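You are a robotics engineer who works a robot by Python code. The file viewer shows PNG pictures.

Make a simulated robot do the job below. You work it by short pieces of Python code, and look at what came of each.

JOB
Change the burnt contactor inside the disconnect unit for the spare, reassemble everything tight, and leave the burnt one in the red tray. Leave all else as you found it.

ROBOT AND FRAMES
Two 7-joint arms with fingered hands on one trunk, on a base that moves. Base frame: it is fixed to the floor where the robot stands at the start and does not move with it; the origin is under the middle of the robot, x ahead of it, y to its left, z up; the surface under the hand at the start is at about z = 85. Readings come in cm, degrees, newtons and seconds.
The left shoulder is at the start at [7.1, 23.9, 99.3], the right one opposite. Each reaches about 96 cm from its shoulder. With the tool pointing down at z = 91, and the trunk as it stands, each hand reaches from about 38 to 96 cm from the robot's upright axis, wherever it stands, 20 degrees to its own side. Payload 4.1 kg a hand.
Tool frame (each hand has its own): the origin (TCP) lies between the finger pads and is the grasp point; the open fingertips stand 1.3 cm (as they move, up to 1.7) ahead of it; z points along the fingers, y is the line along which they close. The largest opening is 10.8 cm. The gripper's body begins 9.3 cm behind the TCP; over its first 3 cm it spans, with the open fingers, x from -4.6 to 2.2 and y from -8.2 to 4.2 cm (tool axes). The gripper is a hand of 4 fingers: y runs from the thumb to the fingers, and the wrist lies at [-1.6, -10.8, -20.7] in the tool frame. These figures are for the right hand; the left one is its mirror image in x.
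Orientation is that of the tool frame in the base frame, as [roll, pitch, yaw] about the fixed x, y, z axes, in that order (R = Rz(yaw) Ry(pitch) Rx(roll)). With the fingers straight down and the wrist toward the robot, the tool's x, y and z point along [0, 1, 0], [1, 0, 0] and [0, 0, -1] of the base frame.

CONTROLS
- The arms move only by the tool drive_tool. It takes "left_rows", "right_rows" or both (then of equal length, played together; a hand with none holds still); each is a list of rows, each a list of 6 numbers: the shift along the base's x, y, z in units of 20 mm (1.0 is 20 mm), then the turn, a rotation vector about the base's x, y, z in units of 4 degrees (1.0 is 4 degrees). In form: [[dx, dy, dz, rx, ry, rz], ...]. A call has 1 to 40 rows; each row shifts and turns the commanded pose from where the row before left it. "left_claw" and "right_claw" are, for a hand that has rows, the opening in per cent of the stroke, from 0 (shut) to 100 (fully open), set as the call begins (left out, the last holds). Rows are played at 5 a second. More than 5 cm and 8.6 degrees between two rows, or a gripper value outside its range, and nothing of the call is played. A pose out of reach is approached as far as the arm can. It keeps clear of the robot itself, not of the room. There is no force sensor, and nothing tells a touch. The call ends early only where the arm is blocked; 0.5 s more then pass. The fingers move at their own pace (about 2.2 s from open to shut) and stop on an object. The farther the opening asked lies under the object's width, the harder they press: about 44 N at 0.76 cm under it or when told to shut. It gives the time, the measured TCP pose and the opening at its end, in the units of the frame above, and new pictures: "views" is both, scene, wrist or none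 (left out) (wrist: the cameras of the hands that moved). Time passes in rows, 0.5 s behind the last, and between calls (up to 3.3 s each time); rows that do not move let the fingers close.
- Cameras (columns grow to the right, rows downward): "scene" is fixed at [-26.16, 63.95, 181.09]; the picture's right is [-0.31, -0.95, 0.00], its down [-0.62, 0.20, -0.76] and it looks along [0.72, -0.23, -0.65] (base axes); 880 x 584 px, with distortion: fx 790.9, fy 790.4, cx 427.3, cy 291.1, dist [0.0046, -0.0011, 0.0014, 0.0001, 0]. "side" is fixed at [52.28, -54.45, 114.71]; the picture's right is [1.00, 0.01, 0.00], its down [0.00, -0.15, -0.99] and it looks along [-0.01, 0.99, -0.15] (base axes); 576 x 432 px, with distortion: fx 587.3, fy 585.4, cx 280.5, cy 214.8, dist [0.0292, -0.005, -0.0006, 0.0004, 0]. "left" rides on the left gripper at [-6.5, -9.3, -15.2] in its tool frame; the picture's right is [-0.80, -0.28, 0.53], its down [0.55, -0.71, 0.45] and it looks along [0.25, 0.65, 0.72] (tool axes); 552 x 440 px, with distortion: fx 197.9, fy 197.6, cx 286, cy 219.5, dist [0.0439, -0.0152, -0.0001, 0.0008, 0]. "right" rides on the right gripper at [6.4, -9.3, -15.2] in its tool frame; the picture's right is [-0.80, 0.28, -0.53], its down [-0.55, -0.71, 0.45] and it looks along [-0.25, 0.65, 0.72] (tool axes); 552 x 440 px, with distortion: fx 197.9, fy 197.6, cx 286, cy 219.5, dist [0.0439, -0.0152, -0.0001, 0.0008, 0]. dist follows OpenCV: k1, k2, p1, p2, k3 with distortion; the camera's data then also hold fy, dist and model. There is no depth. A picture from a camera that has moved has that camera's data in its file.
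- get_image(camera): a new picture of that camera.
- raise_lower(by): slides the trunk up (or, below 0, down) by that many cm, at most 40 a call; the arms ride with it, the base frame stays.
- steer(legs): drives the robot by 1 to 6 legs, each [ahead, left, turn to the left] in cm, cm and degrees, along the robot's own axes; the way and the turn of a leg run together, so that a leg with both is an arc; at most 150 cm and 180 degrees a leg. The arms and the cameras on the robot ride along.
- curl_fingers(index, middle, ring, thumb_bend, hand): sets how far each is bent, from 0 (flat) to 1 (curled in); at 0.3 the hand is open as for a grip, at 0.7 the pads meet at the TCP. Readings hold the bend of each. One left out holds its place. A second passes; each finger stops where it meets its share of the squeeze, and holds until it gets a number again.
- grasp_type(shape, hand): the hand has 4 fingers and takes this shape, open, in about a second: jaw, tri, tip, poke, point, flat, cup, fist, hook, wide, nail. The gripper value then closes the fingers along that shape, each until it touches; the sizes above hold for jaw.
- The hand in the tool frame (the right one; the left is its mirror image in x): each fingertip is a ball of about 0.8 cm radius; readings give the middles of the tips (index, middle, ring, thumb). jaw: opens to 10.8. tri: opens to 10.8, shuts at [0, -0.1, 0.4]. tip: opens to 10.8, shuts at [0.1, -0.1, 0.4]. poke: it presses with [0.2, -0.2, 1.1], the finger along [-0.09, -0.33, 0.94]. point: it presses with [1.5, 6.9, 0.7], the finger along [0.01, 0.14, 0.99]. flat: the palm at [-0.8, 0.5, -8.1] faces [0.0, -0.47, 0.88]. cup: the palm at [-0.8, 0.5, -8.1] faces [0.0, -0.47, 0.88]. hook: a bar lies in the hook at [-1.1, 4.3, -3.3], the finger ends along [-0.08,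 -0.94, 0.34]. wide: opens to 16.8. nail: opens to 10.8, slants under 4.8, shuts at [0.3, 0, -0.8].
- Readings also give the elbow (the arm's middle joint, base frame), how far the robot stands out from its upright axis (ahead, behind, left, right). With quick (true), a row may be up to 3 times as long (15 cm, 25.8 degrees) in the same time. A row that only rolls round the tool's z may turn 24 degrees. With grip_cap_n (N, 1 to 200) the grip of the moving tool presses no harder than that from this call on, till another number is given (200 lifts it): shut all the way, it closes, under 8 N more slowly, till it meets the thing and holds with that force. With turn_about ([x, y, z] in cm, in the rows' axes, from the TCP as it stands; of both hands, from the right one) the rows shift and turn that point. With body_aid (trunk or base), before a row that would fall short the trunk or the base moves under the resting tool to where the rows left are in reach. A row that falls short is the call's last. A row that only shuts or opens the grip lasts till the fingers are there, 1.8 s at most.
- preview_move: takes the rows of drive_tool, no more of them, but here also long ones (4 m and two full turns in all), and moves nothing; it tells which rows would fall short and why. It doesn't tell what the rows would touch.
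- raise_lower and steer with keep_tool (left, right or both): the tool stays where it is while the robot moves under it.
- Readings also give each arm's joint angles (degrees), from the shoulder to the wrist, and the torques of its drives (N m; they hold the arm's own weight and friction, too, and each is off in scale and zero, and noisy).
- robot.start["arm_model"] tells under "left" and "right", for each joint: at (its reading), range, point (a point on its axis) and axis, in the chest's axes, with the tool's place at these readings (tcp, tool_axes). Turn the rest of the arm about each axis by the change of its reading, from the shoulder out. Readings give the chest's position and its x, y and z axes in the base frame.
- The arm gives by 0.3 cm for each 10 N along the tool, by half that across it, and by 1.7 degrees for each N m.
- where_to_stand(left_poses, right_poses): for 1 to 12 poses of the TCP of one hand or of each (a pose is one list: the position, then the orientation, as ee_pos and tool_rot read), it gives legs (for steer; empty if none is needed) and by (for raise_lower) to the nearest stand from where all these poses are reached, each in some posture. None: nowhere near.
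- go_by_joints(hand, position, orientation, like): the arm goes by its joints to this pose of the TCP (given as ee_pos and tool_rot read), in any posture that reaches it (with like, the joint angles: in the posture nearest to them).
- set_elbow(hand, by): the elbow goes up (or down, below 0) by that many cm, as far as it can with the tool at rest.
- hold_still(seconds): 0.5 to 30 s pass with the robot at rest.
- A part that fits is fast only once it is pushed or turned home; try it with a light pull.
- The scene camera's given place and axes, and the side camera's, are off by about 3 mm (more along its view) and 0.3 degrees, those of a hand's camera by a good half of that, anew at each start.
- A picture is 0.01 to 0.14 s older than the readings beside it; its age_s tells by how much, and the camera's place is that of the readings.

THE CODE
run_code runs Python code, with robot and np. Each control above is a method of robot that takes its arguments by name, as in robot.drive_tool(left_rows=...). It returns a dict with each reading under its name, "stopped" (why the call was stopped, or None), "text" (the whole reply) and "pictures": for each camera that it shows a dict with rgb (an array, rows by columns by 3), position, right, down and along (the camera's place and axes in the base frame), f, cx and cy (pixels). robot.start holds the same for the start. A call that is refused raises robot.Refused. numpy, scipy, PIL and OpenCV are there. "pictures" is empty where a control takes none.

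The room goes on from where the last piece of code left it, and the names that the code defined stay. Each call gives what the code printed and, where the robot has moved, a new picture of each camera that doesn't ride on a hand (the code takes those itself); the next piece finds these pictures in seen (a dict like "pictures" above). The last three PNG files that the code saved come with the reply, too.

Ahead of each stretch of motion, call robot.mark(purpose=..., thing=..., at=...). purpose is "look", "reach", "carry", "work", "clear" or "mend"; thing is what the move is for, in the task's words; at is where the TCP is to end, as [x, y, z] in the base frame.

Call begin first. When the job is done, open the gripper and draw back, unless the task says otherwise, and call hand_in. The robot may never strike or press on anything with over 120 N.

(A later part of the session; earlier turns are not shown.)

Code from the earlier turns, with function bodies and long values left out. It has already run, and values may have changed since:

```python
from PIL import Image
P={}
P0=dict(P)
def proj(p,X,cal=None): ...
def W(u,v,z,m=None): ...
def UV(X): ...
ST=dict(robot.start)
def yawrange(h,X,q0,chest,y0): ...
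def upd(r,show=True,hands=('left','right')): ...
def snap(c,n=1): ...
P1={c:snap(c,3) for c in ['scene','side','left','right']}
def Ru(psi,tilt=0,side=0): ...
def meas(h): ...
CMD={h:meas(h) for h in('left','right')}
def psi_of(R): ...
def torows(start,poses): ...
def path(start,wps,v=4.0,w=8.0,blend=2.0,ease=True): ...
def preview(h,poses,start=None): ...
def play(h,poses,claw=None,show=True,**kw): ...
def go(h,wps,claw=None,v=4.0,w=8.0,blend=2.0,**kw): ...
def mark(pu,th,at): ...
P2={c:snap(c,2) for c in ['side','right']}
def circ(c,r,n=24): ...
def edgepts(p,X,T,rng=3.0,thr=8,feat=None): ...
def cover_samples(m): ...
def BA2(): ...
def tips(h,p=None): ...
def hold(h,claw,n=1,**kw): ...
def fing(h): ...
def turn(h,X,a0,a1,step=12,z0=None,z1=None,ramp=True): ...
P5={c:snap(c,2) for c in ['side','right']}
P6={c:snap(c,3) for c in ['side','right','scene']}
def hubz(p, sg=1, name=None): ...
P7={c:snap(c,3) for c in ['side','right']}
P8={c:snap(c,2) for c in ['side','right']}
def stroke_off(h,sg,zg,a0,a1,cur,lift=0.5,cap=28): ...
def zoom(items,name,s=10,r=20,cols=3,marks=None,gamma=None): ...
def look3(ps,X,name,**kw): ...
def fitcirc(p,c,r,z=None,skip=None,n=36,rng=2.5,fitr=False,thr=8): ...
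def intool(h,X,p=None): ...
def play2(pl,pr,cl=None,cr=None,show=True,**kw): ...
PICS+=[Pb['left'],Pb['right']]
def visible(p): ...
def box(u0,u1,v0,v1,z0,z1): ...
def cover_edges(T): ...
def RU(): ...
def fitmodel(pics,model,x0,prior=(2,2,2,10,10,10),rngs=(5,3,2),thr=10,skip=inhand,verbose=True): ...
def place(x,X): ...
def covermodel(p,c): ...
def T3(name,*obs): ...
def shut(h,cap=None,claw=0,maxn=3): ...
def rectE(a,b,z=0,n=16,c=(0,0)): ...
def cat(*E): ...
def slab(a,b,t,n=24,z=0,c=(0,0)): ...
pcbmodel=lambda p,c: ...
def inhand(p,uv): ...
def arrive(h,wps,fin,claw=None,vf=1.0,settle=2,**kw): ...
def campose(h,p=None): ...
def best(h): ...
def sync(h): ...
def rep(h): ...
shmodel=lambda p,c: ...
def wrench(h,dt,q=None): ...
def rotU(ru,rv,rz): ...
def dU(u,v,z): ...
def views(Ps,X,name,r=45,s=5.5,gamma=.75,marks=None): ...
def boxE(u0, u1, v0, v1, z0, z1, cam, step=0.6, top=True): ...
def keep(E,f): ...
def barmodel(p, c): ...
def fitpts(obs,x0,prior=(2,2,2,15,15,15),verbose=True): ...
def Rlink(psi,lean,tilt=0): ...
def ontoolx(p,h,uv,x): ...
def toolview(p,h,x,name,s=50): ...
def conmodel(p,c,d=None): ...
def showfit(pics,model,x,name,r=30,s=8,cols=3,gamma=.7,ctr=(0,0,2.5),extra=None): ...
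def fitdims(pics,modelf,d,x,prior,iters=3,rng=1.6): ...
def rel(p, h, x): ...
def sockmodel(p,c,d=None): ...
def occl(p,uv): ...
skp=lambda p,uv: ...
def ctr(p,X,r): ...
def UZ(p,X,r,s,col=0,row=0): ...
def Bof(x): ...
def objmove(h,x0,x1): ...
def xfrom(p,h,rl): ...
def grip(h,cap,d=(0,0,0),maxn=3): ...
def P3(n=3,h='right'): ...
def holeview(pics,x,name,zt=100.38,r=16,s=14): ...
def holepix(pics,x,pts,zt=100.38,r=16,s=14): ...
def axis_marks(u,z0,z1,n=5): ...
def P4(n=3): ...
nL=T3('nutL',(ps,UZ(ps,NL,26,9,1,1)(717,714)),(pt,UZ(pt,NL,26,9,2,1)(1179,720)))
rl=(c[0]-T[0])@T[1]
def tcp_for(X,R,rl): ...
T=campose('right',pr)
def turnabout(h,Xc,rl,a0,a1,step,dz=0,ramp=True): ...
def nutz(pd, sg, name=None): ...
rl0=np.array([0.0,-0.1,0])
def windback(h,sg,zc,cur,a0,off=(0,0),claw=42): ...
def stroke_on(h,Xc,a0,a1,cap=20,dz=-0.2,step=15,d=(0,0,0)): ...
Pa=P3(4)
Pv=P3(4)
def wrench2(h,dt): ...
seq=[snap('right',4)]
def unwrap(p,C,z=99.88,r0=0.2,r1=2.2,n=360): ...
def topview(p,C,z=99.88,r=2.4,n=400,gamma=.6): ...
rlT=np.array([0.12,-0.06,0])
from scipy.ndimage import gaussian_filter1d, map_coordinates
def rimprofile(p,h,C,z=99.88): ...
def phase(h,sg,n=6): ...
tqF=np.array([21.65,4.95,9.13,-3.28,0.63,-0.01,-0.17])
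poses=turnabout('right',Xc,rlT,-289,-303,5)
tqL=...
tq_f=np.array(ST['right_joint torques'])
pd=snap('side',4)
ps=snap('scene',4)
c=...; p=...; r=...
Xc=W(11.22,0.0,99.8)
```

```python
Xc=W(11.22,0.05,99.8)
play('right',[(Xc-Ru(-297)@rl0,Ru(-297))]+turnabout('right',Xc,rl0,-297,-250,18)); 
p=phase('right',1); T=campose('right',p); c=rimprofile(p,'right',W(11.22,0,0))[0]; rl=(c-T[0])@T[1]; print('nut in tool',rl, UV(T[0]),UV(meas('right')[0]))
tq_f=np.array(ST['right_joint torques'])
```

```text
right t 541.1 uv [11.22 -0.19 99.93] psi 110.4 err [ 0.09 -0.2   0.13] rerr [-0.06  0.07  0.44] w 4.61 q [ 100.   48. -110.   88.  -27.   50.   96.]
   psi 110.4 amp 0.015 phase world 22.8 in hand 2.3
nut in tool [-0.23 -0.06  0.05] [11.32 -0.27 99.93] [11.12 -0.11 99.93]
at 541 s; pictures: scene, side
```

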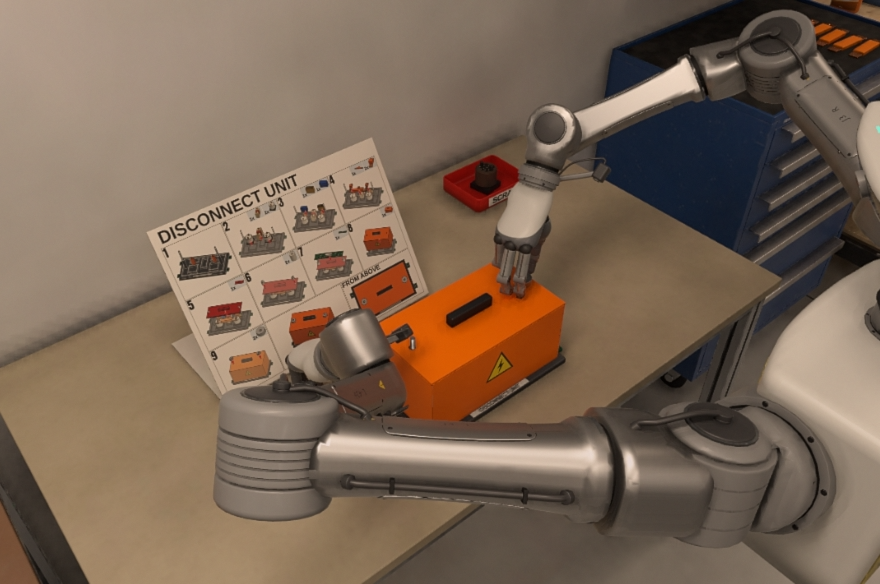

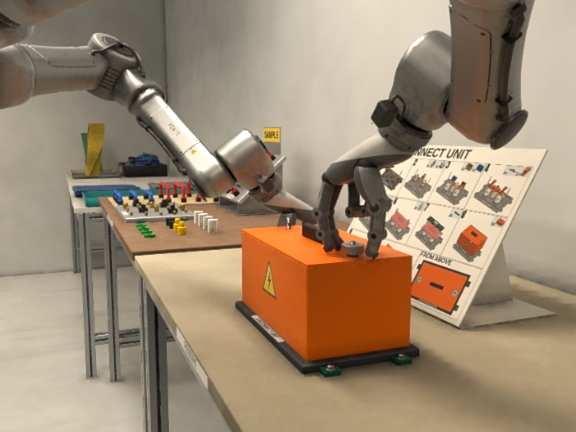

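```python
def nutstate(h,sg,tqf):
    p=snap(h,6); c,r,k,amp=rimprofile(p,h,W(sg*11.22,0,0)); T=campose(h,p); psi=psi_of(T[1])
    ph=np.degrees(np.angle(amp[12]))/12%30; rl=(c-T[0])@T[1]
    F,Mo=wrench2(h,np.array(ST[h+'_joint torques'])-tqf); d=RU().T@(T[0]-c)/100
    Ft=(RU()@F)@T[1]
    print('   psi %.1f'%psi,'amp %.3f'%abs(amp[12]),'phase %.1f'%ph,'nut in tool',rl.round(2),'F tool',Ft.round(1),'Mz about stud %.2f'%(Mo[2]+d[0]*F[1]-d[1]*F[0]))
    return p
hold('right',0,grip_cap_n=200); fing('right')
sq=[nutstate('right',1,tq_f)]
def nip(h,Xc,a0,a1,s0,s1,n):
    return [(Xc-Ru(a0+(a1-a0)*t)@(rl0-np.array([s0+(s1-s0)*t,0,0])),Ru(a0+(a1-a0)*t)) for t in np.arange(1,n+1)/n]
play('right',nip('right',Xc,-250,-264,0,0.45,4)); fing('right')
sq.append(nutstate('right',1,tq_f))
zoom([(p,(278,257)) for p in sq],'a.png',r=22,s=10,cols=4,gamma=.6)
```

```text
right t 542.6 uv [11.26 -0.13 99.93] psi 110.2 err [ 0.13 -0.14  0.13] rerr [-0.04  0.17  0.21] w 2.02 q [ 100.   48. -110.   88.  -27.   49.   96.]
 tips [[0.91, 1.55, 0.35], [-0.9, 1.59, 0.31], [-2.71, -0.81, -6.23], [-0.16, -2.06, 0.27]] bend [0.65, 0.64, 0.96, 0.6] tq [22.26, 6.72, 9.67, -3.39, 0.79, 0.12, -0.21]
   psi 110.3 amp 0.017 phase 22.1 nut in tool [-0.21  0.05  0.16] F tool [-0.3 -0.3 -0. ] Mz about stud 0.02
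right t 543.9 uv [11.28 -0.68 99.87] psi 97.0 err [ 0.11 -0.28  0.07] rerr [-0.02  0.48  1.  ] w 1.62 q [ 102.   51. -113.   95.  -28.   38.  107.]
 tips [[0.5, 1.31, 0.34], [-0.89, 1.67, 0.39], [-2.7, -0.41, -7.13], [-0.17, -1.84, 0.27]] bend [0.67, 0.63, 1.0, 0.6] tq [22.92, 7.13, 9.54, -5.68, 0.64, -1.0, -0.15]
   psi 96.9 amp 0.004 phase 24.5 nut in tool [-0.52  0.06 -0.02] F tool [-4.8  0.2  1. ] Mz about stud -0.26
at 544 s; pictures: scene, side, a.png
```

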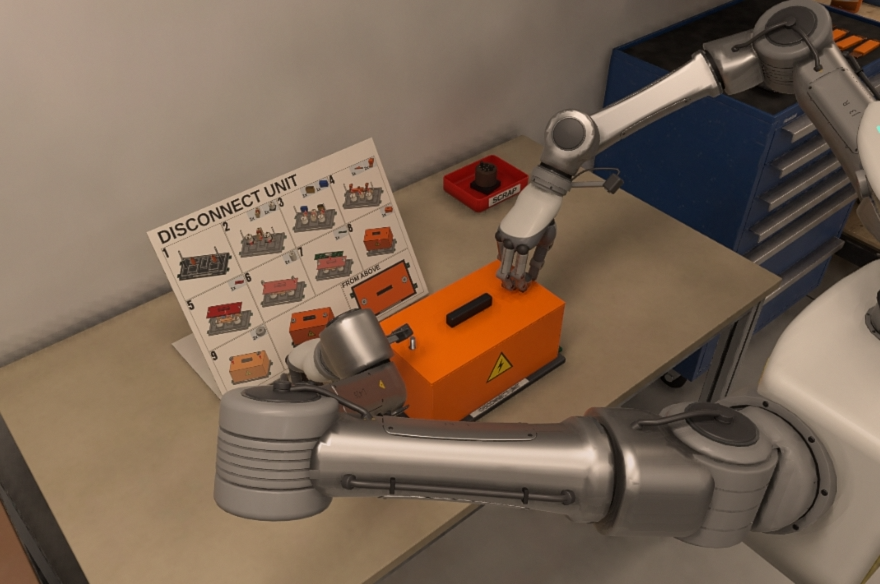

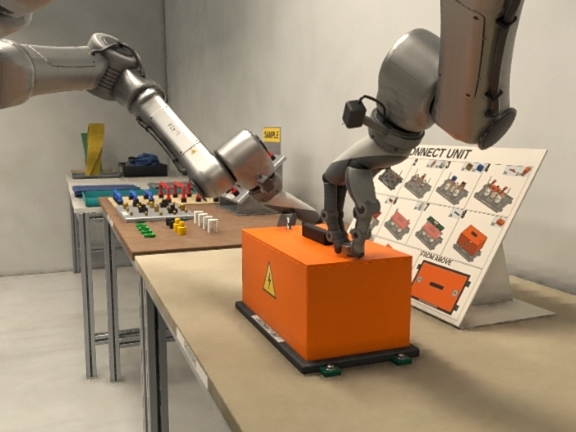

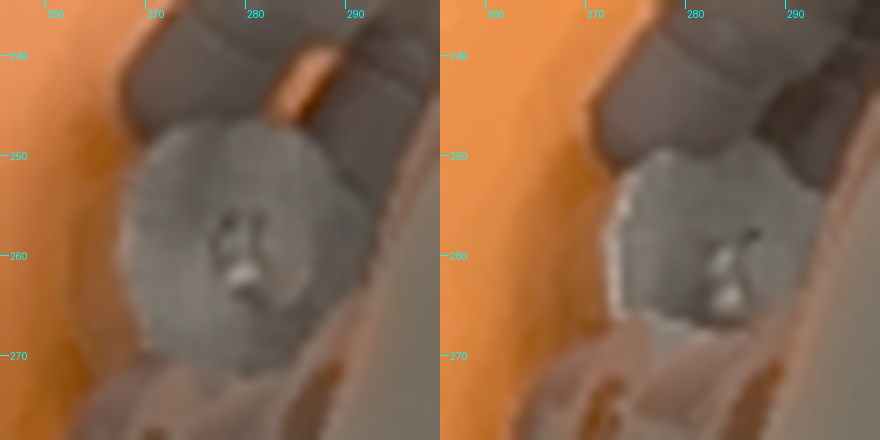

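```python
play('right',nip('right',Xc,-264,-284,0.45,0.45,5)); fing('right')
tqL=np.array(ST['right_joint torques'])
sq.append(nutstate('right',1,np.array([21.3,4.7,8.6,-3.5,0.52,-0.07,-0.17])))
zoom([(p,(278,257)) for p in sq],'a.png',r=22,s=10,cols=4,gamma=.6)
```

```text
right t 545.5 uv [11.13 -1.21 99.85] psi 76.7 err [ 0.12 -0.84  0.05] rerr [-0.14  0.7   0.65] w 1.53 q [ 110.   51. -123.  103.  -29.   20.  127.]
 tips [[0.6, -0.49, -0.48], [-0.88, 1.94, 0.42], [-2.7, -0.41, -7.13], [0.12, -1.31, 0.03]] bend [0.75, 0.61, 1.0, 0.61] tq [23.94, 9.83, 10.27, -13.78, 0.43, -4.6, -0.85]
   psi 76.6 amp 0.008 phase 13.7 nut in tool [-1.4   0.13 -0.01] F tool [-19.5   6.7  -0.7] Mz about stud -0.03
at 545 s; pictures: scene, side, a.png
```

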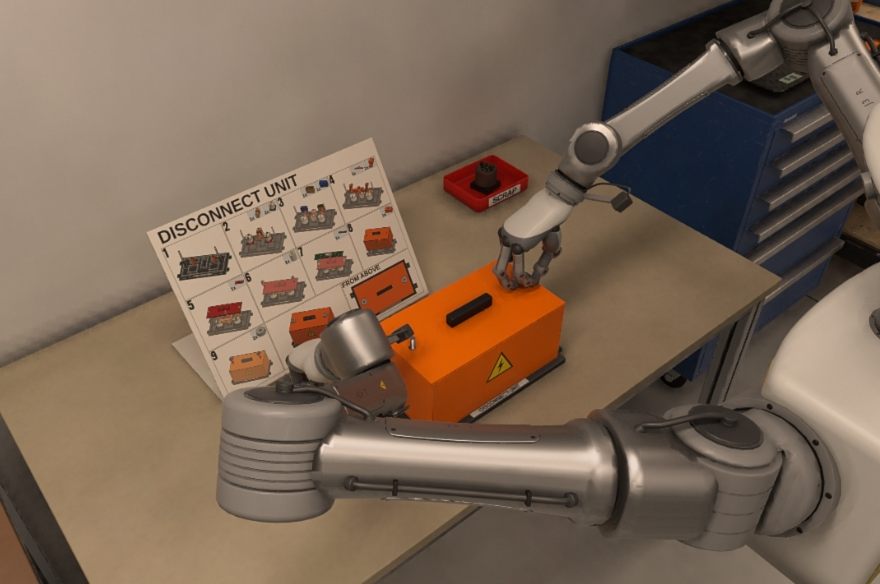

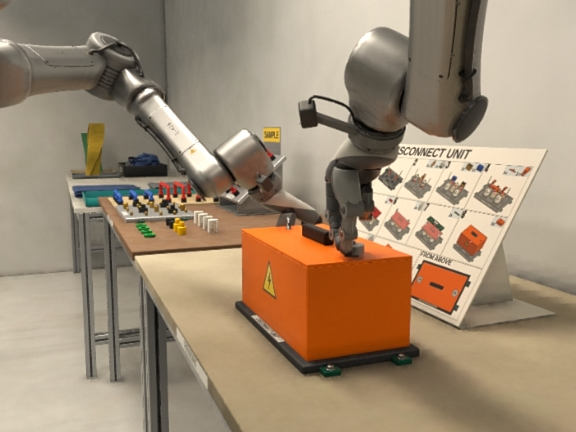

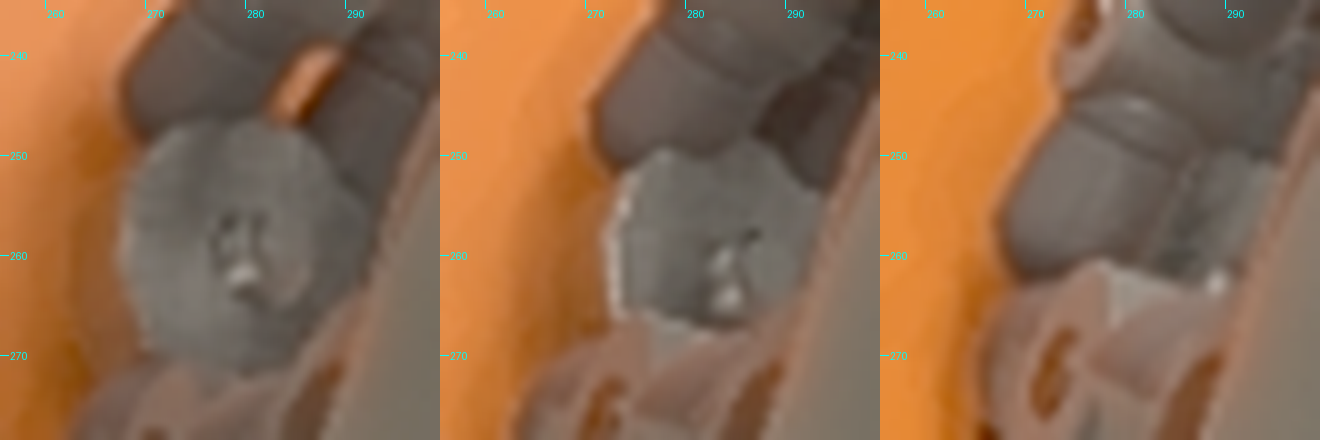

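```python
p,R=CMD['right']
play('right',[(p,R)]*2+nip('right',Xc,-284,-284,0.45,0,2),claw=42); fing('right')
tq_f2=np.array(ST['right_joint torques'])
sq.append(nutstate('right',1,tq_f2))
print('load before opening',wrench2('right',tqL-tq_f2))
pd=snap('side',4); ps=snap('scene',4)
Image.fromarray(np.hstack([topview(p,rimprofile(p,'right',W(11.22,0,0))[0]) for p in [seq[-1],sq[0],sq[1],sq[-1]]])).save('b.png')
zoom([(pd,proj(pd,W(11.22,0,99.5))[0]),(P1['side'],proj(pd,W(11.22,0,99.5))[0]),(ps,proj(ps,W(11.22,0,99.5))[0]),(P1['scene'],proj(ps,W(11.22,0,99.5))[0])],'a.png',r=20,s=11,cols=4,gamma=.6)
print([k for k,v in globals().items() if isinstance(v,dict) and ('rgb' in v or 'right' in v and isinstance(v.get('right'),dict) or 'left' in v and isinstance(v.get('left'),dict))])
```

```text
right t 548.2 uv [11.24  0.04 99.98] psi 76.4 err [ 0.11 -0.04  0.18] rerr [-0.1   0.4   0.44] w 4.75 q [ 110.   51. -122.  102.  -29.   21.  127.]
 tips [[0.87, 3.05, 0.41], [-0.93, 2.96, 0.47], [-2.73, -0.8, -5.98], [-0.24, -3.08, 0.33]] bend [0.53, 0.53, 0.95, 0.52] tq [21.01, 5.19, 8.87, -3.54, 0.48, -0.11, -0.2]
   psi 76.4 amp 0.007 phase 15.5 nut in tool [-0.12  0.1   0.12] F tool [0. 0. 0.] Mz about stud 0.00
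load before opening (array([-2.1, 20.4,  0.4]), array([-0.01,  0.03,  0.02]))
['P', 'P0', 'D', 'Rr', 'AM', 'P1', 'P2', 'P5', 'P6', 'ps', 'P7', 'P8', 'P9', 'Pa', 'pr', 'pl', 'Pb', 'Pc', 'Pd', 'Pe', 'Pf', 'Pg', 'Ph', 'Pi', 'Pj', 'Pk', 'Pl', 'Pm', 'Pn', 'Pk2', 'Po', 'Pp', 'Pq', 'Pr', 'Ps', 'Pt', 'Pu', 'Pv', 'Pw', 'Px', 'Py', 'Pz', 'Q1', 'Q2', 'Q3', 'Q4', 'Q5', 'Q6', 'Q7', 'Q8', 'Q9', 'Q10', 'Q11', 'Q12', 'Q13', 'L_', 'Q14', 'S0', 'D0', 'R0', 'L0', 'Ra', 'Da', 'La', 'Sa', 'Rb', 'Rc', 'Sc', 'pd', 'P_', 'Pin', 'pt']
at 549 s; pictures: scene, side, b.png, a.png
```

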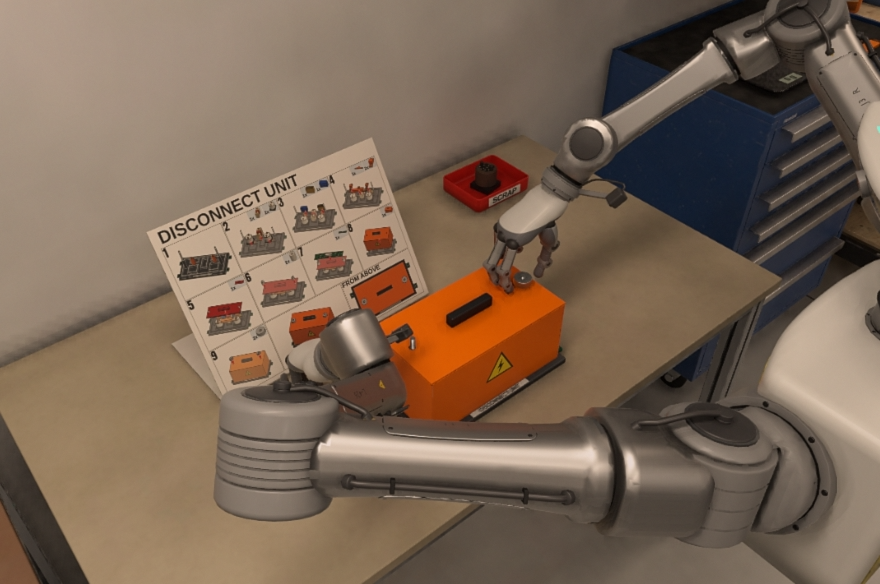

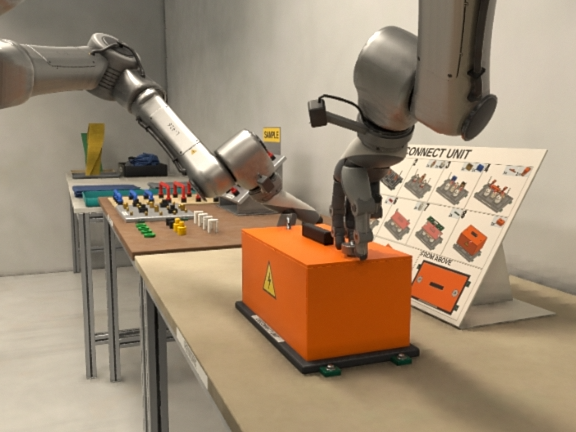

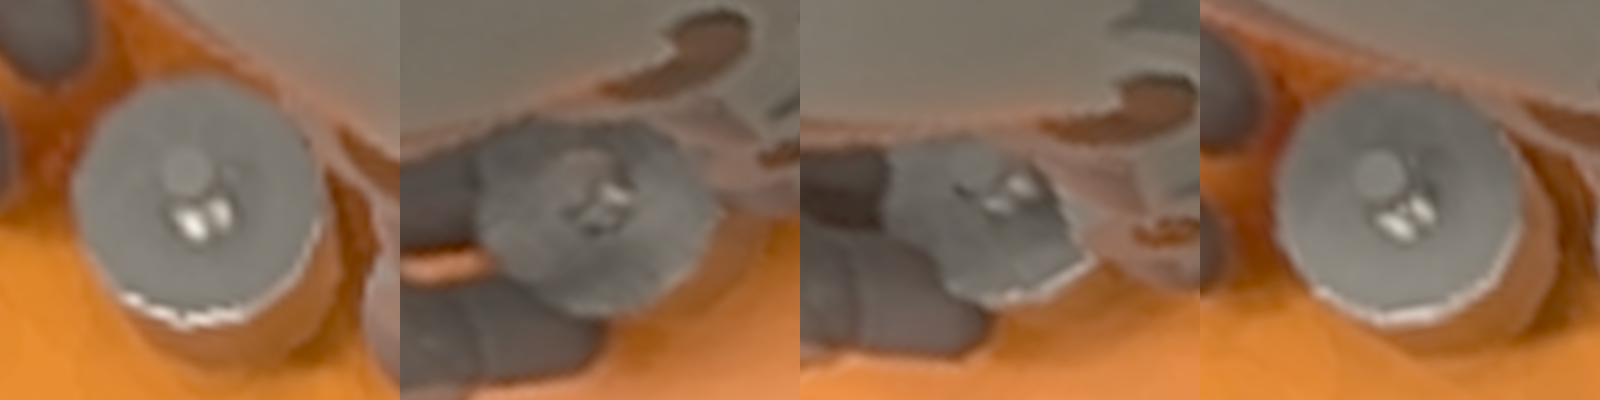

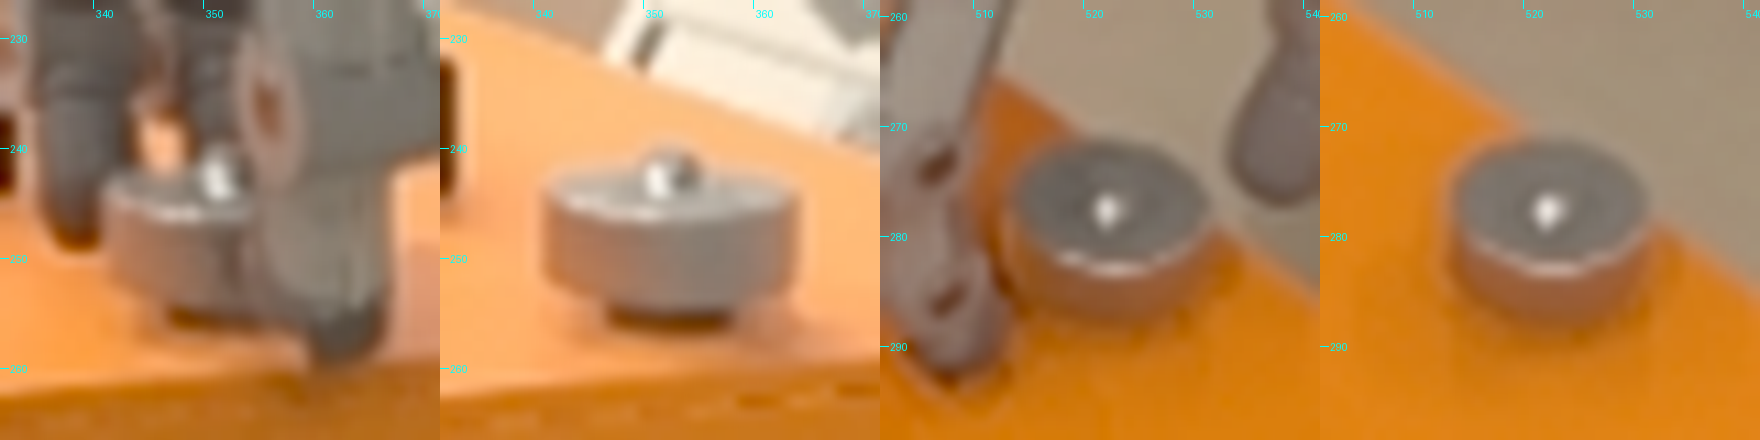

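```python
for k in ['P','P0','P1','P2','P5','P6','P7','P8','P9','Pb','Pc','Pd','Pe','Pf','Pg']:
    v=globals()[k]
    if 'rgb' in v: v={v.get('cam','?'):v}
    s=''
    for c,p in v.items():
        if isinstance(p,dict) and 'rgb' in p:
            s+=c+' '
            last=p
    try: print(k,s,'R',UV(last['Tright'][0]).round(1),round(psi_of(last['Tright'][1])),'L',UV(last['Tleft'][0]).round(1),round(psi_of(last['Tleft'][1])), last['Fright'][0].round(1), last['Fleft'][0].round(1))
    except Exception as e: print(k,s,e)
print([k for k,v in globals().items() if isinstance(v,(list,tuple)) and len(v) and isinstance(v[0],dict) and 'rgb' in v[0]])
```

```text
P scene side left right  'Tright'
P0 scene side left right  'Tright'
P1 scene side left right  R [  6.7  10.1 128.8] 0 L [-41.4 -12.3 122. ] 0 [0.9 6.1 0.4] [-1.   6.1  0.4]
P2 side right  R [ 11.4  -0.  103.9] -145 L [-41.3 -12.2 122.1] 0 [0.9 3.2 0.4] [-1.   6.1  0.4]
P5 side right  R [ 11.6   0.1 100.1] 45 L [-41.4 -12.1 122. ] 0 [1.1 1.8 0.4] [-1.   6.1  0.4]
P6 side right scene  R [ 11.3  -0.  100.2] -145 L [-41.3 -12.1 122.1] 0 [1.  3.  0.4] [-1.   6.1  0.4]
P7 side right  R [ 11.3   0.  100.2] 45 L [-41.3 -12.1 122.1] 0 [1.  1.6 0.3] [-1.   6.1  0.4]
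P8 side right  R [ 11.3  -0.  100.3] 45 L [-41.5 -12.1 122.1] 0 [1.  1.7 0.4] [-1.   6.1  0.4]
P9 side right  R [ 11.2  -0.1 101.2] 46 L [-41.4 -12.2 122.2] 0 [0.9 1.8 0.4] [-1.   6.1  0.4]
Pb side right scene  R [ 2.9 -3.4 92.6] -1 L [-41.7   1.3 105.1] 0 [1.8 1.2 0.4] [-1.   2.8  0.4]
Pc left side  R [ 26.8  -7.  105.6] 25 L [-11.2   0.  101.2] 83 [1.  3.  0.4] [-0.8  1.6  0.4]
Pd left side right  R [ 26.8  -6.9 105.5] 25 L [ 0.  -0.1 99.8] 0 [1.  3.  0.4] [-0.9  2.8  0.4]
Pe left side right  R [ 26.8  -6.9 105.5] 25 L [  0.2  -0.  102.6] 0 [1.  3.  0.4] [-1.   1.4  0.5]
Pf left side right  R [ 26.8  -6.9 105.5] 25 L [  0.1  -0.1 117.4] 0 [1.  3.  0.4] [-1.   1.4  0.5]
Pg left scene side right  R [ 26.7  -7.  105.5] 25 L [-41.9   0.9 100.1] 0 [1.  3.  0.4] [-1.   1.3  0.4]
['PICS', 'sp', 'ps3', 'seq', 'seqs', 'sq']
at 549 s; pictures: none, as the robot has not moved
```

```python
def polyfit12(p,C,z=99.88,show=False):
    C=np.array([C[0],C[1],z]); a=np.radians(np.arange(0,360,2.)); rr=np.linspace(1.2,1.75,111)
    C=rimprofile(p,None,C,z)[0]
    X=C+rr[:,None,None]*(np.cos(a)[None,:,None]*dU(1,0,0)+np.sin(a)[None,:,None]*dU(0,1,0))
    uv=proj(p,X.reshape(-1,3)).reshape(len(rr),len(a),2)
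    rgb=p['rgb'].astype(float)
    ch=(rgb[...,0]-rgb[...,2])/(rgb.sum(-1)+20)   # orange vs grey
    out=[]
    for img in (ch*400,rgb.mean(-1)):
        im=map_coordinates(img,[uv[...,1],uv[...,0]],order=3)
        g=np.abs(gaussian_filter1d(im,3,axis=0,order=1)); i=g.argmax(0); r=rr[i]; w=g.max(0)
        rs=r-gaussian_filter1d(r,6,mode='wrap'); ok=(np.abs(rs)<0.07)&(w>0.25)
        A=(rs[ok]*np.exp(12j*a[ok])).mean()*2; out.append((round(abs(A),3),round(np.degrees(np.angle(A))/12%30,1),int(ok.sum())))
    return out,C
Cs=W(11.22,0,0); ims=[]
for nm,p in [('orig',P2['right']),('t519',Pa['right']),('t527',Pv['right']),('a',seq[-1]),('now',sq[-1])]:
    o,c=polyfit12(p,Cs); print(nm,o,UV(c)); ims.append(topview(p,c,r=1.9,n=380,gamma=.7))
Image.fromarray(np.hstack([ims[0],ims[3],ims[4]])).save('a.png')
for i,p in enumerate(PICS):
    try: print(i,p.get('cam'),UV(p['Tright'][0]).round(1),round(psi_of(p['Tright'][1])),UV(p['Tleft'][0]).round(1),round(psi_of(p['Tleft'][1])))
    except Exception as e: print(i,e)
```

```text
orig [(np.float64(0.018), np.float64(1.1), 178), (np.float64(0.015), np.float64(0.4), 176)] [11.21 -0.04 99.88]
t519 [(np.float64(0.014), np.float64(18.7), 156), (np.float64(0.015), np.float64(17.7), 140)] [11.14  0.1  99.88]
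t527 [(np.float64(0.019), np.float64(16.8), 147), (np.float64(0.021), np.float64(16.2), 146)] [11.25 -0.08 99.88]
a [(np.float64(0.014), np.float64(23.3), 176), (np.float64(0.012), np.float64(24.3), 148)] [11.18  0.25 99.88]
now [(np.float64(0.018), np.float64(17.7), 167), (np.float64(0.008), np.float64(14.8), 150)] [11.17  0.09 99.88]
0 scene [  6.7  10.1 128.8] 0 [-41.4 -12.3 122. ] 0
1 side [  6.7  10.1 128.8] 0 [-41.4 -12.3 122. ] 0
2 'Tright'
3 'Tright'
4 left [  6.7  10.1 128.8] 0 [-41.4 -12.3 122. ] 0
5 right [  6.7  10.1 128.8] 0 [-41.4 -12.3 122. ] 0
6 right [ 11.4  -0.  103.9] -145 [-41.3 -12.2 122.1] 0
7 left [ 26.8  -7.  105.6] 25 [-13.   -0.3 107.1] 130
8 right [ 26.8  -7.  105.6] 25 [-13.   -0.3 107.1] 130
at 549 s; pictures: a.png
```

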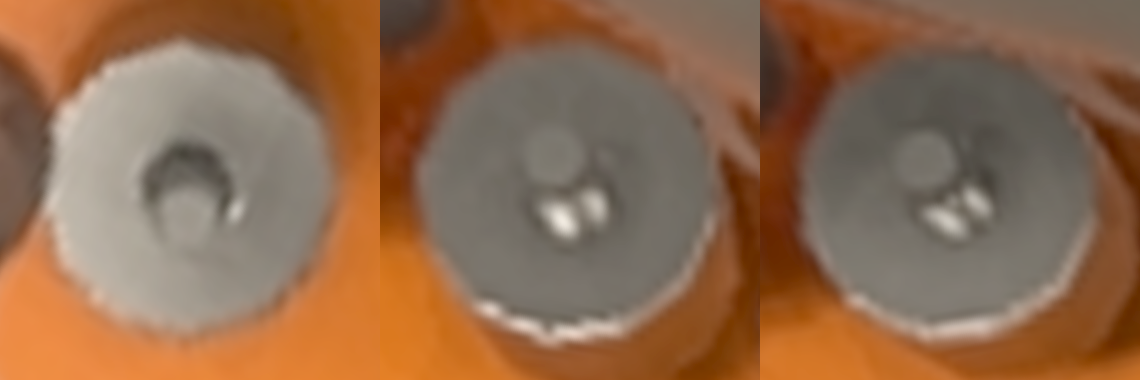

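```python
ims=[]
for nm,p,z in [('orig',P2['right'],99.88),('after 190 held',P5['right'],99.95),('after 190 open',P6['right'],99.95),('after 510 held',P7['right'],100.06),('after 830 held',P8['right'],100.17)]:
    o,c=polyfit12(p,Cs,z); print(nm,o,UV(c),'psi %.1f'%psi_of(campose('right',p)[1])); ims.append(topview(p,c,z=z,r=1.9,n=340,gamma=.7))
Image.fromarray(np.hstack(ims)).save('a.png')
# sub-pixel height of the nut now against the original, scene camera
def edge_y(p,x0,x1,y0,y1,ch):
    im=p['rgb'].astype(float); v=ch(im)[y0:y1,x0:x1].mean(1); g=np.abs(np.diff(v)); i=g.argmax(); s=slice(max(i-2,0),i+3)
    return y0+.5+(np.arange(len(g))[s]*g[s]).sum()/g[s].sum()
chn=lambda im:(im[...,0]-im[...,2])/(im.sum(-1)+20)
for nm,p in [('P1',P1['scene']),('P',P['scene']),('P0',P0['scene']),('t519',Pa['scene']),('t527',Pv['scene']),('now',ps)]:
    print(nm,round(edge_y(p,520,526,279,287,chn),2))
```

```text
orig [(np.float64(0.018), np.float64(1.1), 178), (np.float64(0.015), np.float64(0.4), 176)] [11.21 -0.04 99.88] psi -145.1
after 190 held [(np.float64(0.005), np.float64(15.6), 127), (np.float64(0.015), np.float64(17.7), 100)] [11.48  0.23 99.95] psi 45.2
after 190 open [(np.float64(0.016), np.float64(25.4), 159), (np.float64(0.016), np.float64(23.6), 162)] [11.26 -0.17 99.95] psi -145.1
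after 510 held [(np.float64(0.009), np.float64(1.2), 134), (np.float64(0.003), np.float64(4.6), 124)] [ 11.3    0.06 100.06] psi 45.0
after 830 held [(np.float64(0.012), np.float64(6.2), 127), (np.float64(0.001), np.float64(7.8), 103)] [ 11.3   -0.   100.17] psi 45.2
P1 283.6
P 283.62
P0 283.62
t519 283.36
t527 283.48
now 283.63
at 549 s; pictures: a.png
```

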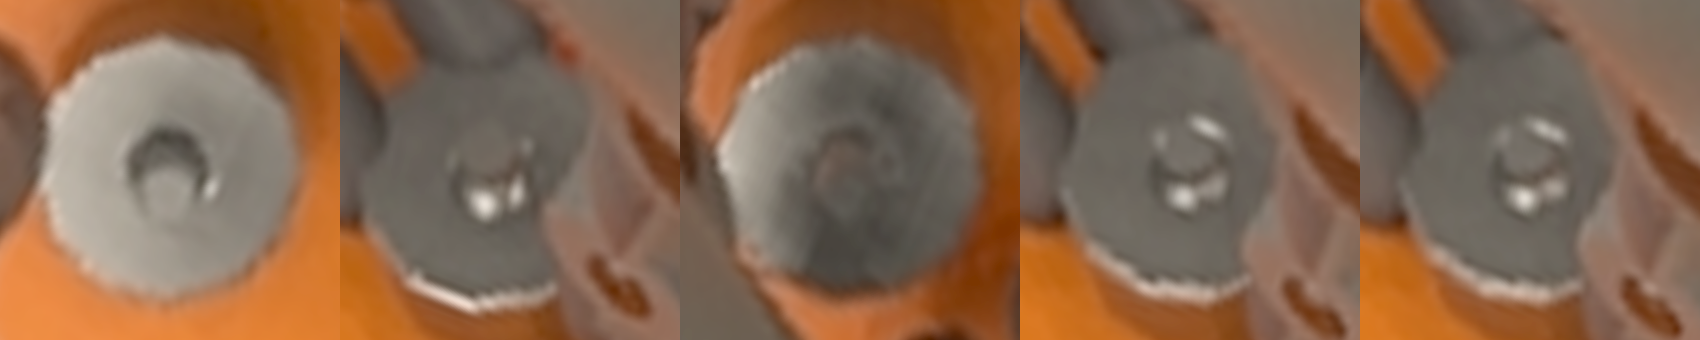

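```python
Xc=W(11.22,0.1,99.82)
play('right',[(Xc-Ru(-279)@rl0,Ru(-279))]+turnabout('right',Xc,rl0,-279,-252,14,ramp=False))
tq_f=np.array(ST['right_joint torques'])
p=nutstate('right',1,tq_f); print(polyfit12(p,Cs)[0])
```

```text
right t 549.6 uv [11.26 -0.   99.98] psi 108.6 err [ 0.13 -0.07  0.16] rerr [-0.02  0.58  0.56] w 4.75 q [ 100.   48. -110.   88.  -27.   49.   97.]
   psi 108.6 amp 0.014 phase 18.4 nut in tool [-0.07  0.06  0.07] F tool [0. 0. 0.] Mz about stud 0.00
[(np.float64(0.017), np.float64(20.7), 158), (np.float64(0.017), np.float64(17.9), 150)]
at 550 s; pictures: scene, side
```

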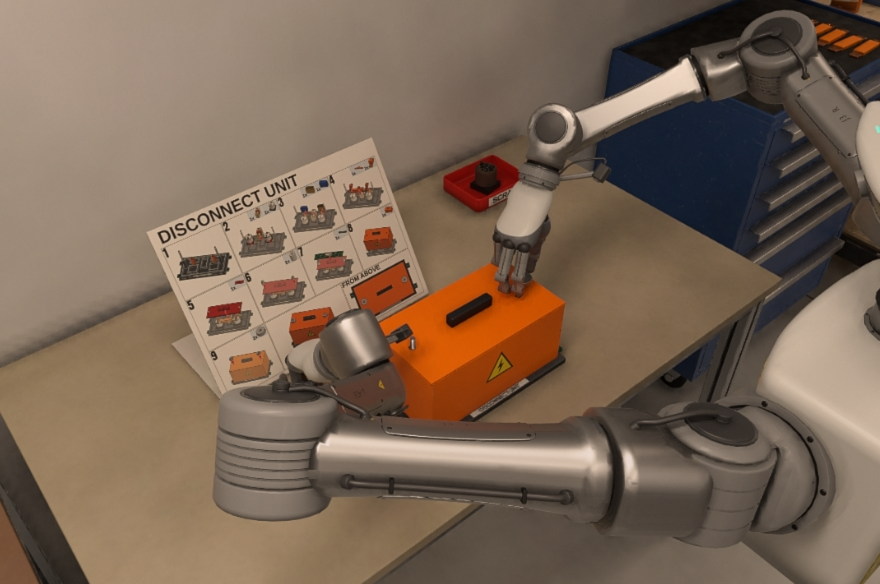

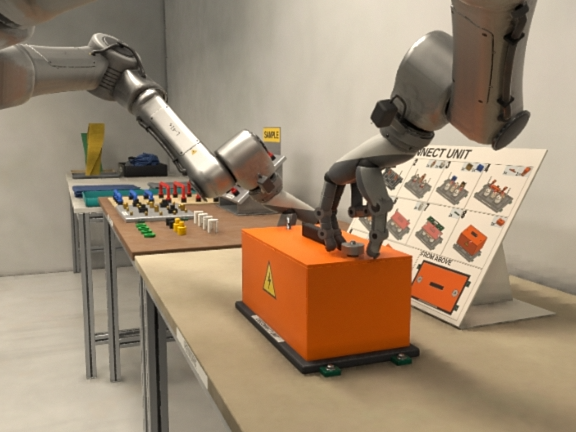

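```python
hold('right',0,grip_cap_n=200,show=False); fing('right')
p,R=CMD['right']
play('right',[(p,R)]*2+nip('right',Xc,-252,-274,0,0,5)); fing('right')
tqL=np.array(ST['right_joint torques'])
sq.append(nutstate('right',1,np.array([21.7,5.2,9.2,-3.3,0.65,0.02,-0.17])))
zoom([(p,(278,257)) for p in sq[-1:]],'a.png',r=22,s=10,cols=4,gamma=.6)
```

```text
tips [[1.1, 1.55, 0.34], [-0.99, 1.55, 0.27], [-2.69, -0.78, -6.47], [-0.14, -1.93, 0.18]] bend [0.64, 0.65, 0.98, 0.6] tq [21.78, 5.19, 9.04, -1.99, 0.97, 1.25, 0.06]
right t 553.5 uv [ 11.19  -0.09 100.01] psi 86.8 err [ 0.07 -0.2   0.19] rerr [-0.06  0.37  0.84] w 1.31 q [ 105.   51. -116.   98.  -29.   30.  117.]
 tips [[1.28, 1.18, 0.36], [-0.95, 1.68, 0.45], [-2.7, -0.41, -7.12], [-0.14, -1.93, 0.18]] bend [0.67, 0.63, 1.0, 0.6] tq [21.83, 6.67, 8.27, -6.21, 0.54, -1.14, -0.18]
   psi 86.9 amp 0.026 phase 17.8 nut in tool [-0.22 -0.    0.11] F tool [-5.4 -0.3  1.3] Mz about stud -0.25
at 553 s; pictures: scene, side, a.png
```

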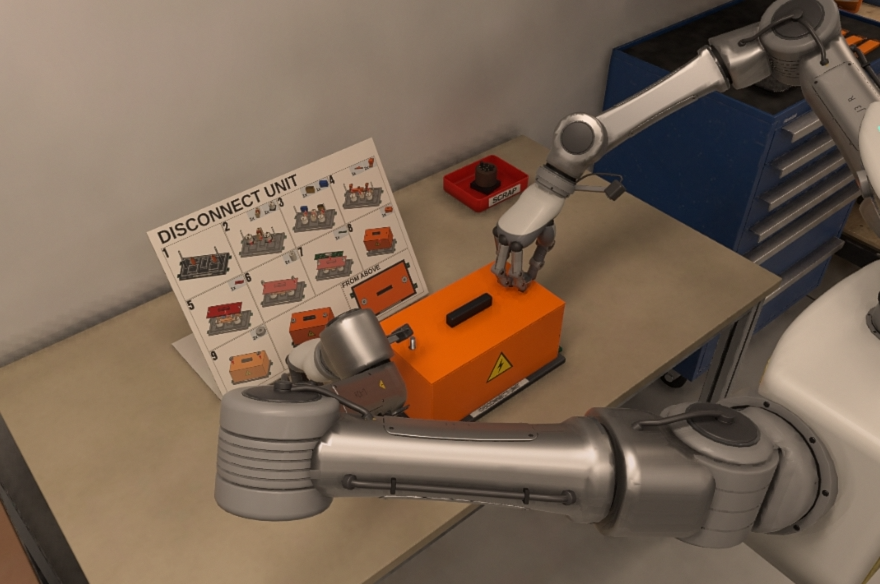

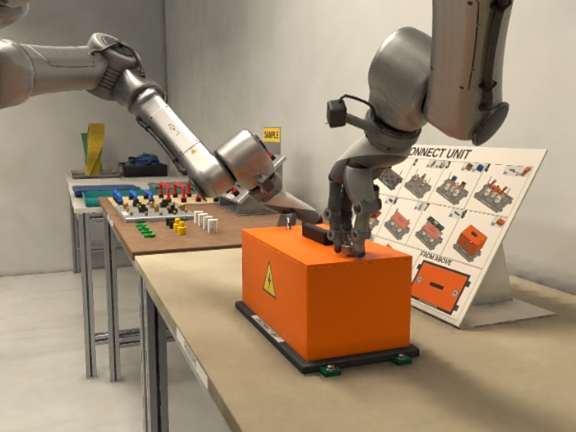

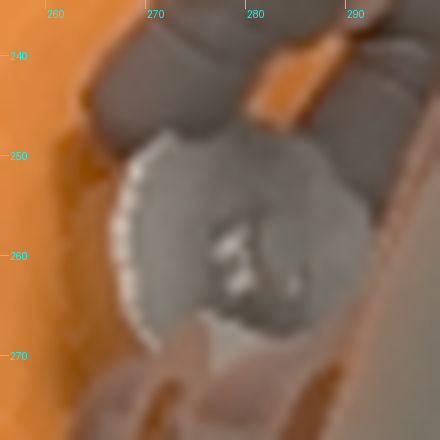

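```python
mark('clear','right thumb nut',W(26,4,107))
hold('right',42,n=3); 
p=nutstate('right',1,np.array(ST['right_joint torques'])); print(polyfit12(p,Cs)[0])
mark('reach','left thumb nut',W(-22.8,7.0,86.6))
p,R=CMD['right']; g=UV(p)
prr=path(CMD['right'],[(W(g[0],g[1],103.5),R,1.5),(W(14,0.8,106.5),R,2.5),(W(26,4,107),R,3.0)],blend=2)
p,R=CMD['left']
zs=np.array([0.1,0.4,0.8,1.2,1.6,2.0,2.35,2.6,2.72])
pll=[(p+dU(0.02,-0.04,-z),R) for z in zs]
n=max(len(prr),len(pll)); print(len(prr),len(pll))
prr+= [prr[-1]]*(n-len(prr)); pll=pll+[pll[-1]]*(n-len(pll))
r=robot.preview_move(left_rows=torows(CMD['left'],pll),right_rows=torows(CMD['right'],prr)); print(r['text'][:100])
if 'every row' in r['text']:
    play2(pll,prr,None,None)
    pl,pr,pd,ps=P4(4)
    T=campose('left',pl); c=fitcirc(pl,W(nL[0],nL[1],86.5),0.4); print(UV(T[0]),UV(meas('left')[0]),UV(c[0]),(c[0]-T[0])@T[1])
    zoom([(pl,proj(pl,W(*nL))[0]),(pd,proj(pd,W(11.22,0,99.5))[0]),(P1['side'],proj(pd,W(11.22,0,99.5))[0])],'a.png',r=24,s=10,cols=3,gamma=.7)
    Image.fromarray(pr['rgb']).save('r.png')
```

```text
right t 555.2 uv [11.15  0.04 99.95] psi 86.4 err [ 0.03 -0.07  0.13] rerr [-0.07  0.36  0.45] w 4.48 q [ 105.   51. -116.   98.  -29.   30.  117.]
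   psi 86.4 amp 0.011 phase 19.2 nut in tool [-0.12  0.03  0.09] F tool [0. 0. 0.] Mz about stud 0.00
[(np.float64(0.009), np.float64(17.4), 159), (np.float64(0.003), np.float64(18.5), 143)]
11 9
every row is in reach
left fingertips at the last pose, as now bent (base frame): [[58.5, 54.3, 86.3
left t 557.9 uv [-22.41   6.98  86.79] psi 5.0 err [ 0.04 -0.18  0.01] rerr [0.03 0.34 0.04] w 4.7 q [  80.   73. -111.  116.   30.  -47.  100.]
right t 557.9 uv [ 25.91   3.85 107.15] psi 86.5 err [-0.09 -0.15  0.15] rerr [0.05 0.36 0.51] w 4.48 q [ 105.   67. -114.   90.  -26.   50.  106.]
[-22.46   7.01  86.78] [-22.37   6.95  86.79] [-22.55   6.89  86.5 ] [ 0.1  -0.11  0.28]
at 558 s; pictures: scene, side, a.png, r.png
```

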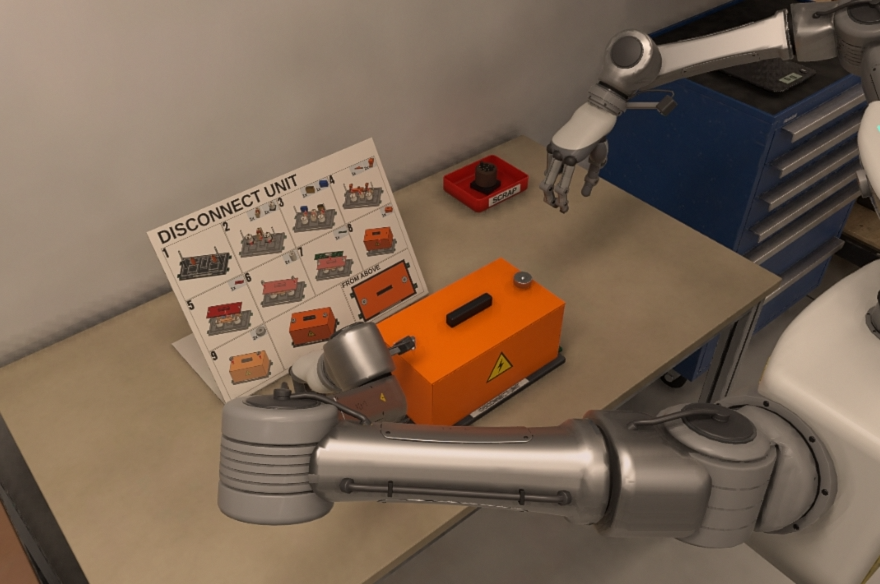

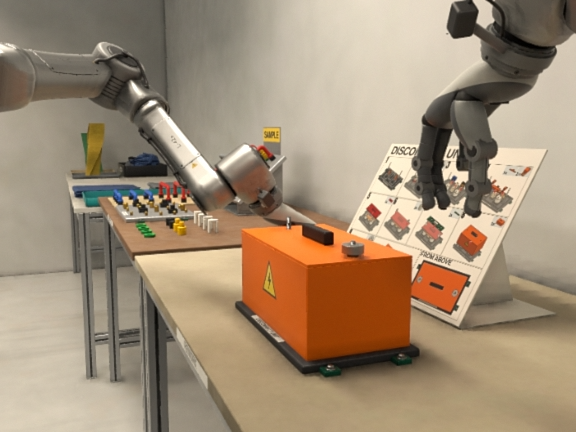

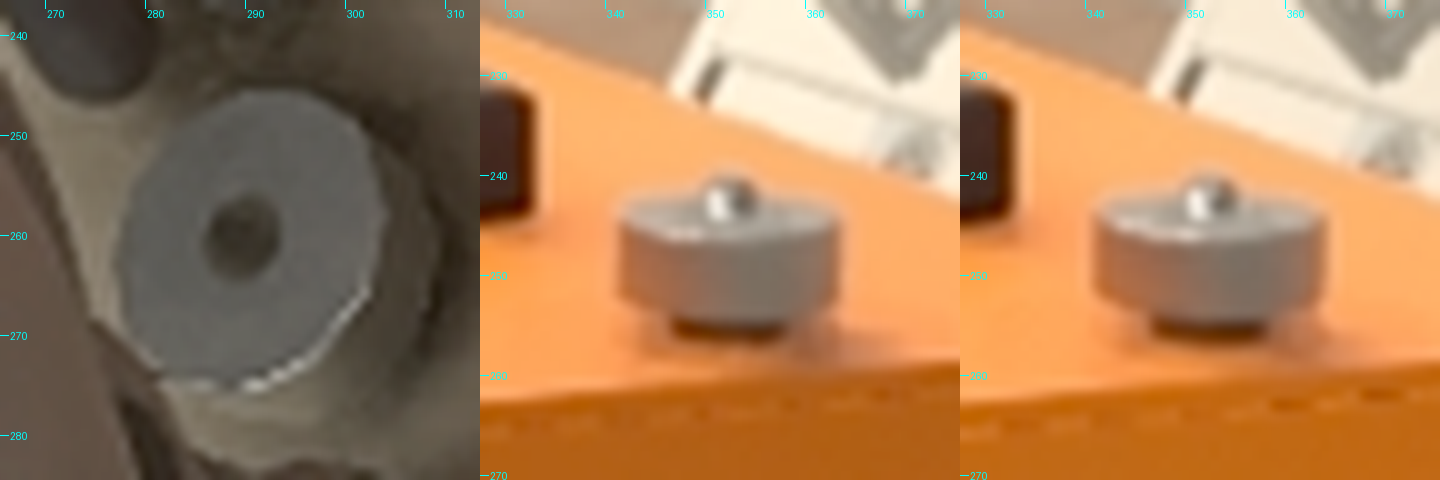

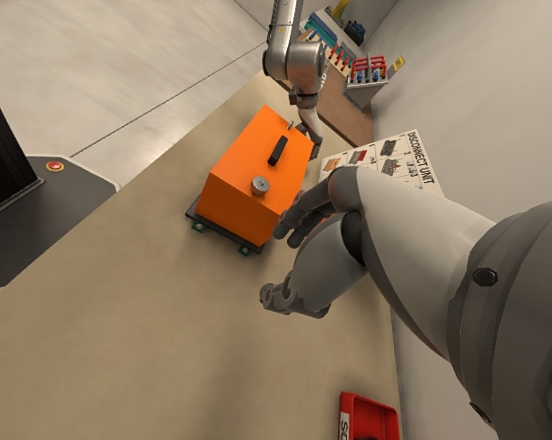

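```python
grip('left',20,(-0.12,0,-0.2))
pl=snap('left',3); T=campose('left',pl); c=fitcirc(pl,c[0],0.4); rlL=(c[0]-T[0])@T[1]; print(UV(T[0]),UV(c[0]),rlL)
zoom([(pl,proj(pl,W(*nL))[0])],'b.png',r=30,s=8,cols=1,marks=np.vstack([c[0],circ(c[0],1.45,12)]),gamma=.7)
p,R=CMD['left']; g=UV(p)
R82=Ru(82); Xh=tcp_for(W(-11.22,0.1,102.65),R82,rlL)
wps=[(W(g[0],g[1],89.5),R,1.8),(W(-22,6.5,100.5),Ru(25),3.2),(W(-18.5,4.5,104.3),Ru(45),3),(Xh+dU(-0.5,0.4,1.6),R82,2.4),(Xh,R82,1.0)]
poses=path(CMD['left'],wps,blend=1.5)
for p_,R_ in poses: print(UV(p_).round(1),round(psi_of(R_)), end=' ')
preview('left',poses)
```

```text
left t 560.4 uv [-22.68   7.    86.55] psi 5.1 err [-0.11 -0.16 -0.03] rerr [0.01 0.34 0.07] w 2.1 q [  80.   73. -111.  116.   30.  -47.  100.]
 tips [[-0.99, 1.88, 0.51], [0.98, 1.47, 0.28], [2.67, -0.47, -7.01], [0.12, -1.98, 0.25]] bend [0.61, 0.65, 1.0, 0.61] tq [26.57, 6.29, 7.29, -0.08, -1.43, -0.18, 0.27]
[-22.65   7.    86.57] [-22.49   7.01  86.5 ] [-0.16 -0.    0.07]
[-22.6   7.2  87.1] 5 [-22.6   7.1  88.8] 5 [-22.5   7.1  91.2] 8 [-22.3   6.9  94.4] 14 [-22.2   6.7  97.4] 19 [-21.8   6.4 100.1] 25 [-20.7   5.7 102. ] 33 [-19.4   5.  103.4] 40 [-18.    4.2 104.2] 48 [-16.6   3.3 104.3] 56 [-15.2   2.5 104.3] 63 [-13.8   1.6 104.3] 71 [-12.4   0.7 104.3] 78 [-11.6   0.2 103.8] 82 [-11.3   0.  103. ] 82 [-11.2  -0.1 102.7] 82 every row is in reach
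left fingertips at the last pose, as now bent (base frame): [[53.1, 42.8, 102.1], [51.3, 41.9, 102.3], [50.1, 39.6, 109.6], [53.0, 38.8, 102.3]]
at 560 s; pictures: scene, side, b.png
```

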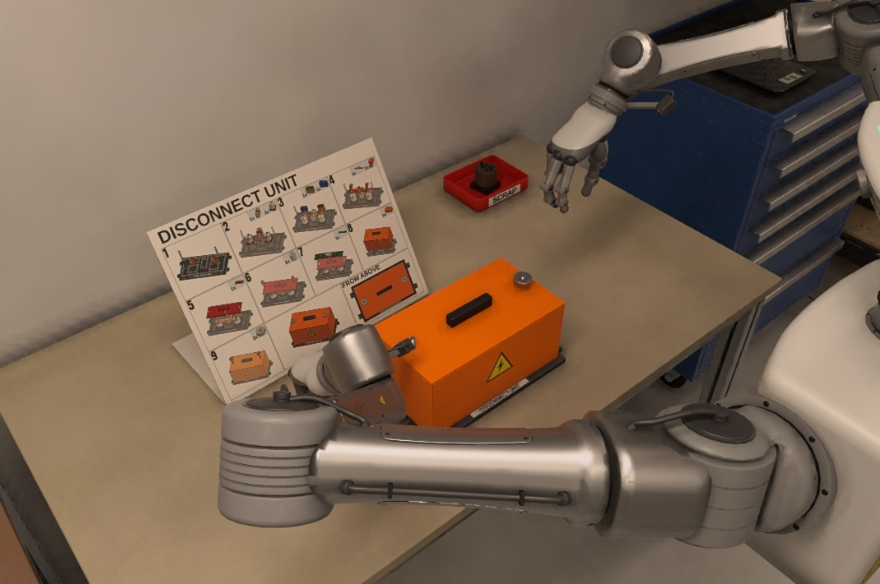

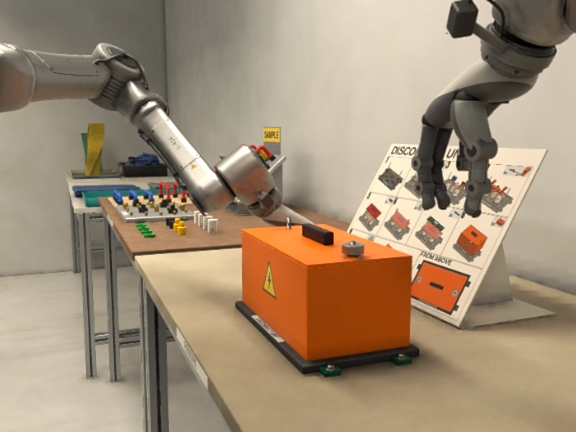

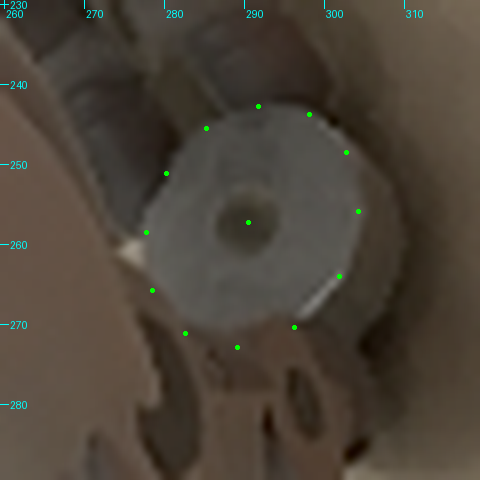

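```python
mark('carry','left thumb nut',W(-11.22,0,100.5))
play('left',poses+[poses[-1]]*2); fing('left')
pl,pr,pd,ps=P4(4)
T=campose('left',pl); Xn=T[0]+T[1]@rlL; print(UV(T[0]),UV(Xn))
Xs=W(-11.22,0,101.6)
look3([pl,pd,ps,pr],Xs,'a.png',r=22,s=10,cols=4,gamma=.8,marks=np.vstack([axis_marks(-11.22,99.38,103.38)]))
print(ST.get("left joints allow a turn about the tool's z of"))
```

```text
left t 565.2 uv [-11.42  -0.13 102.52] psi 82.0 err [-0.18 -0.07 -0.2 ] rerr [ 0.02  0.06 -0.  ] w 1.88 q [ 109.   52. -105.  122.   95.  -98.  168.]
 tips [[-1.01, 1.86, 0.53], [0.98, 1.47, 0.28], [2.7, -0.47, -7.05], [0.12, -1.98, 0.25]] bend [0.62, 0.65, 1.0, 0.62] tq [28.09, 4.24, 6.37, -2.28, -1.51, -0.75, 0.2]
[-11.44  -0.08 102.45] [-11.42   0.08 102.38]
[130.0, -50.0]
at 565 s; pictures: scene, side, a.png
```

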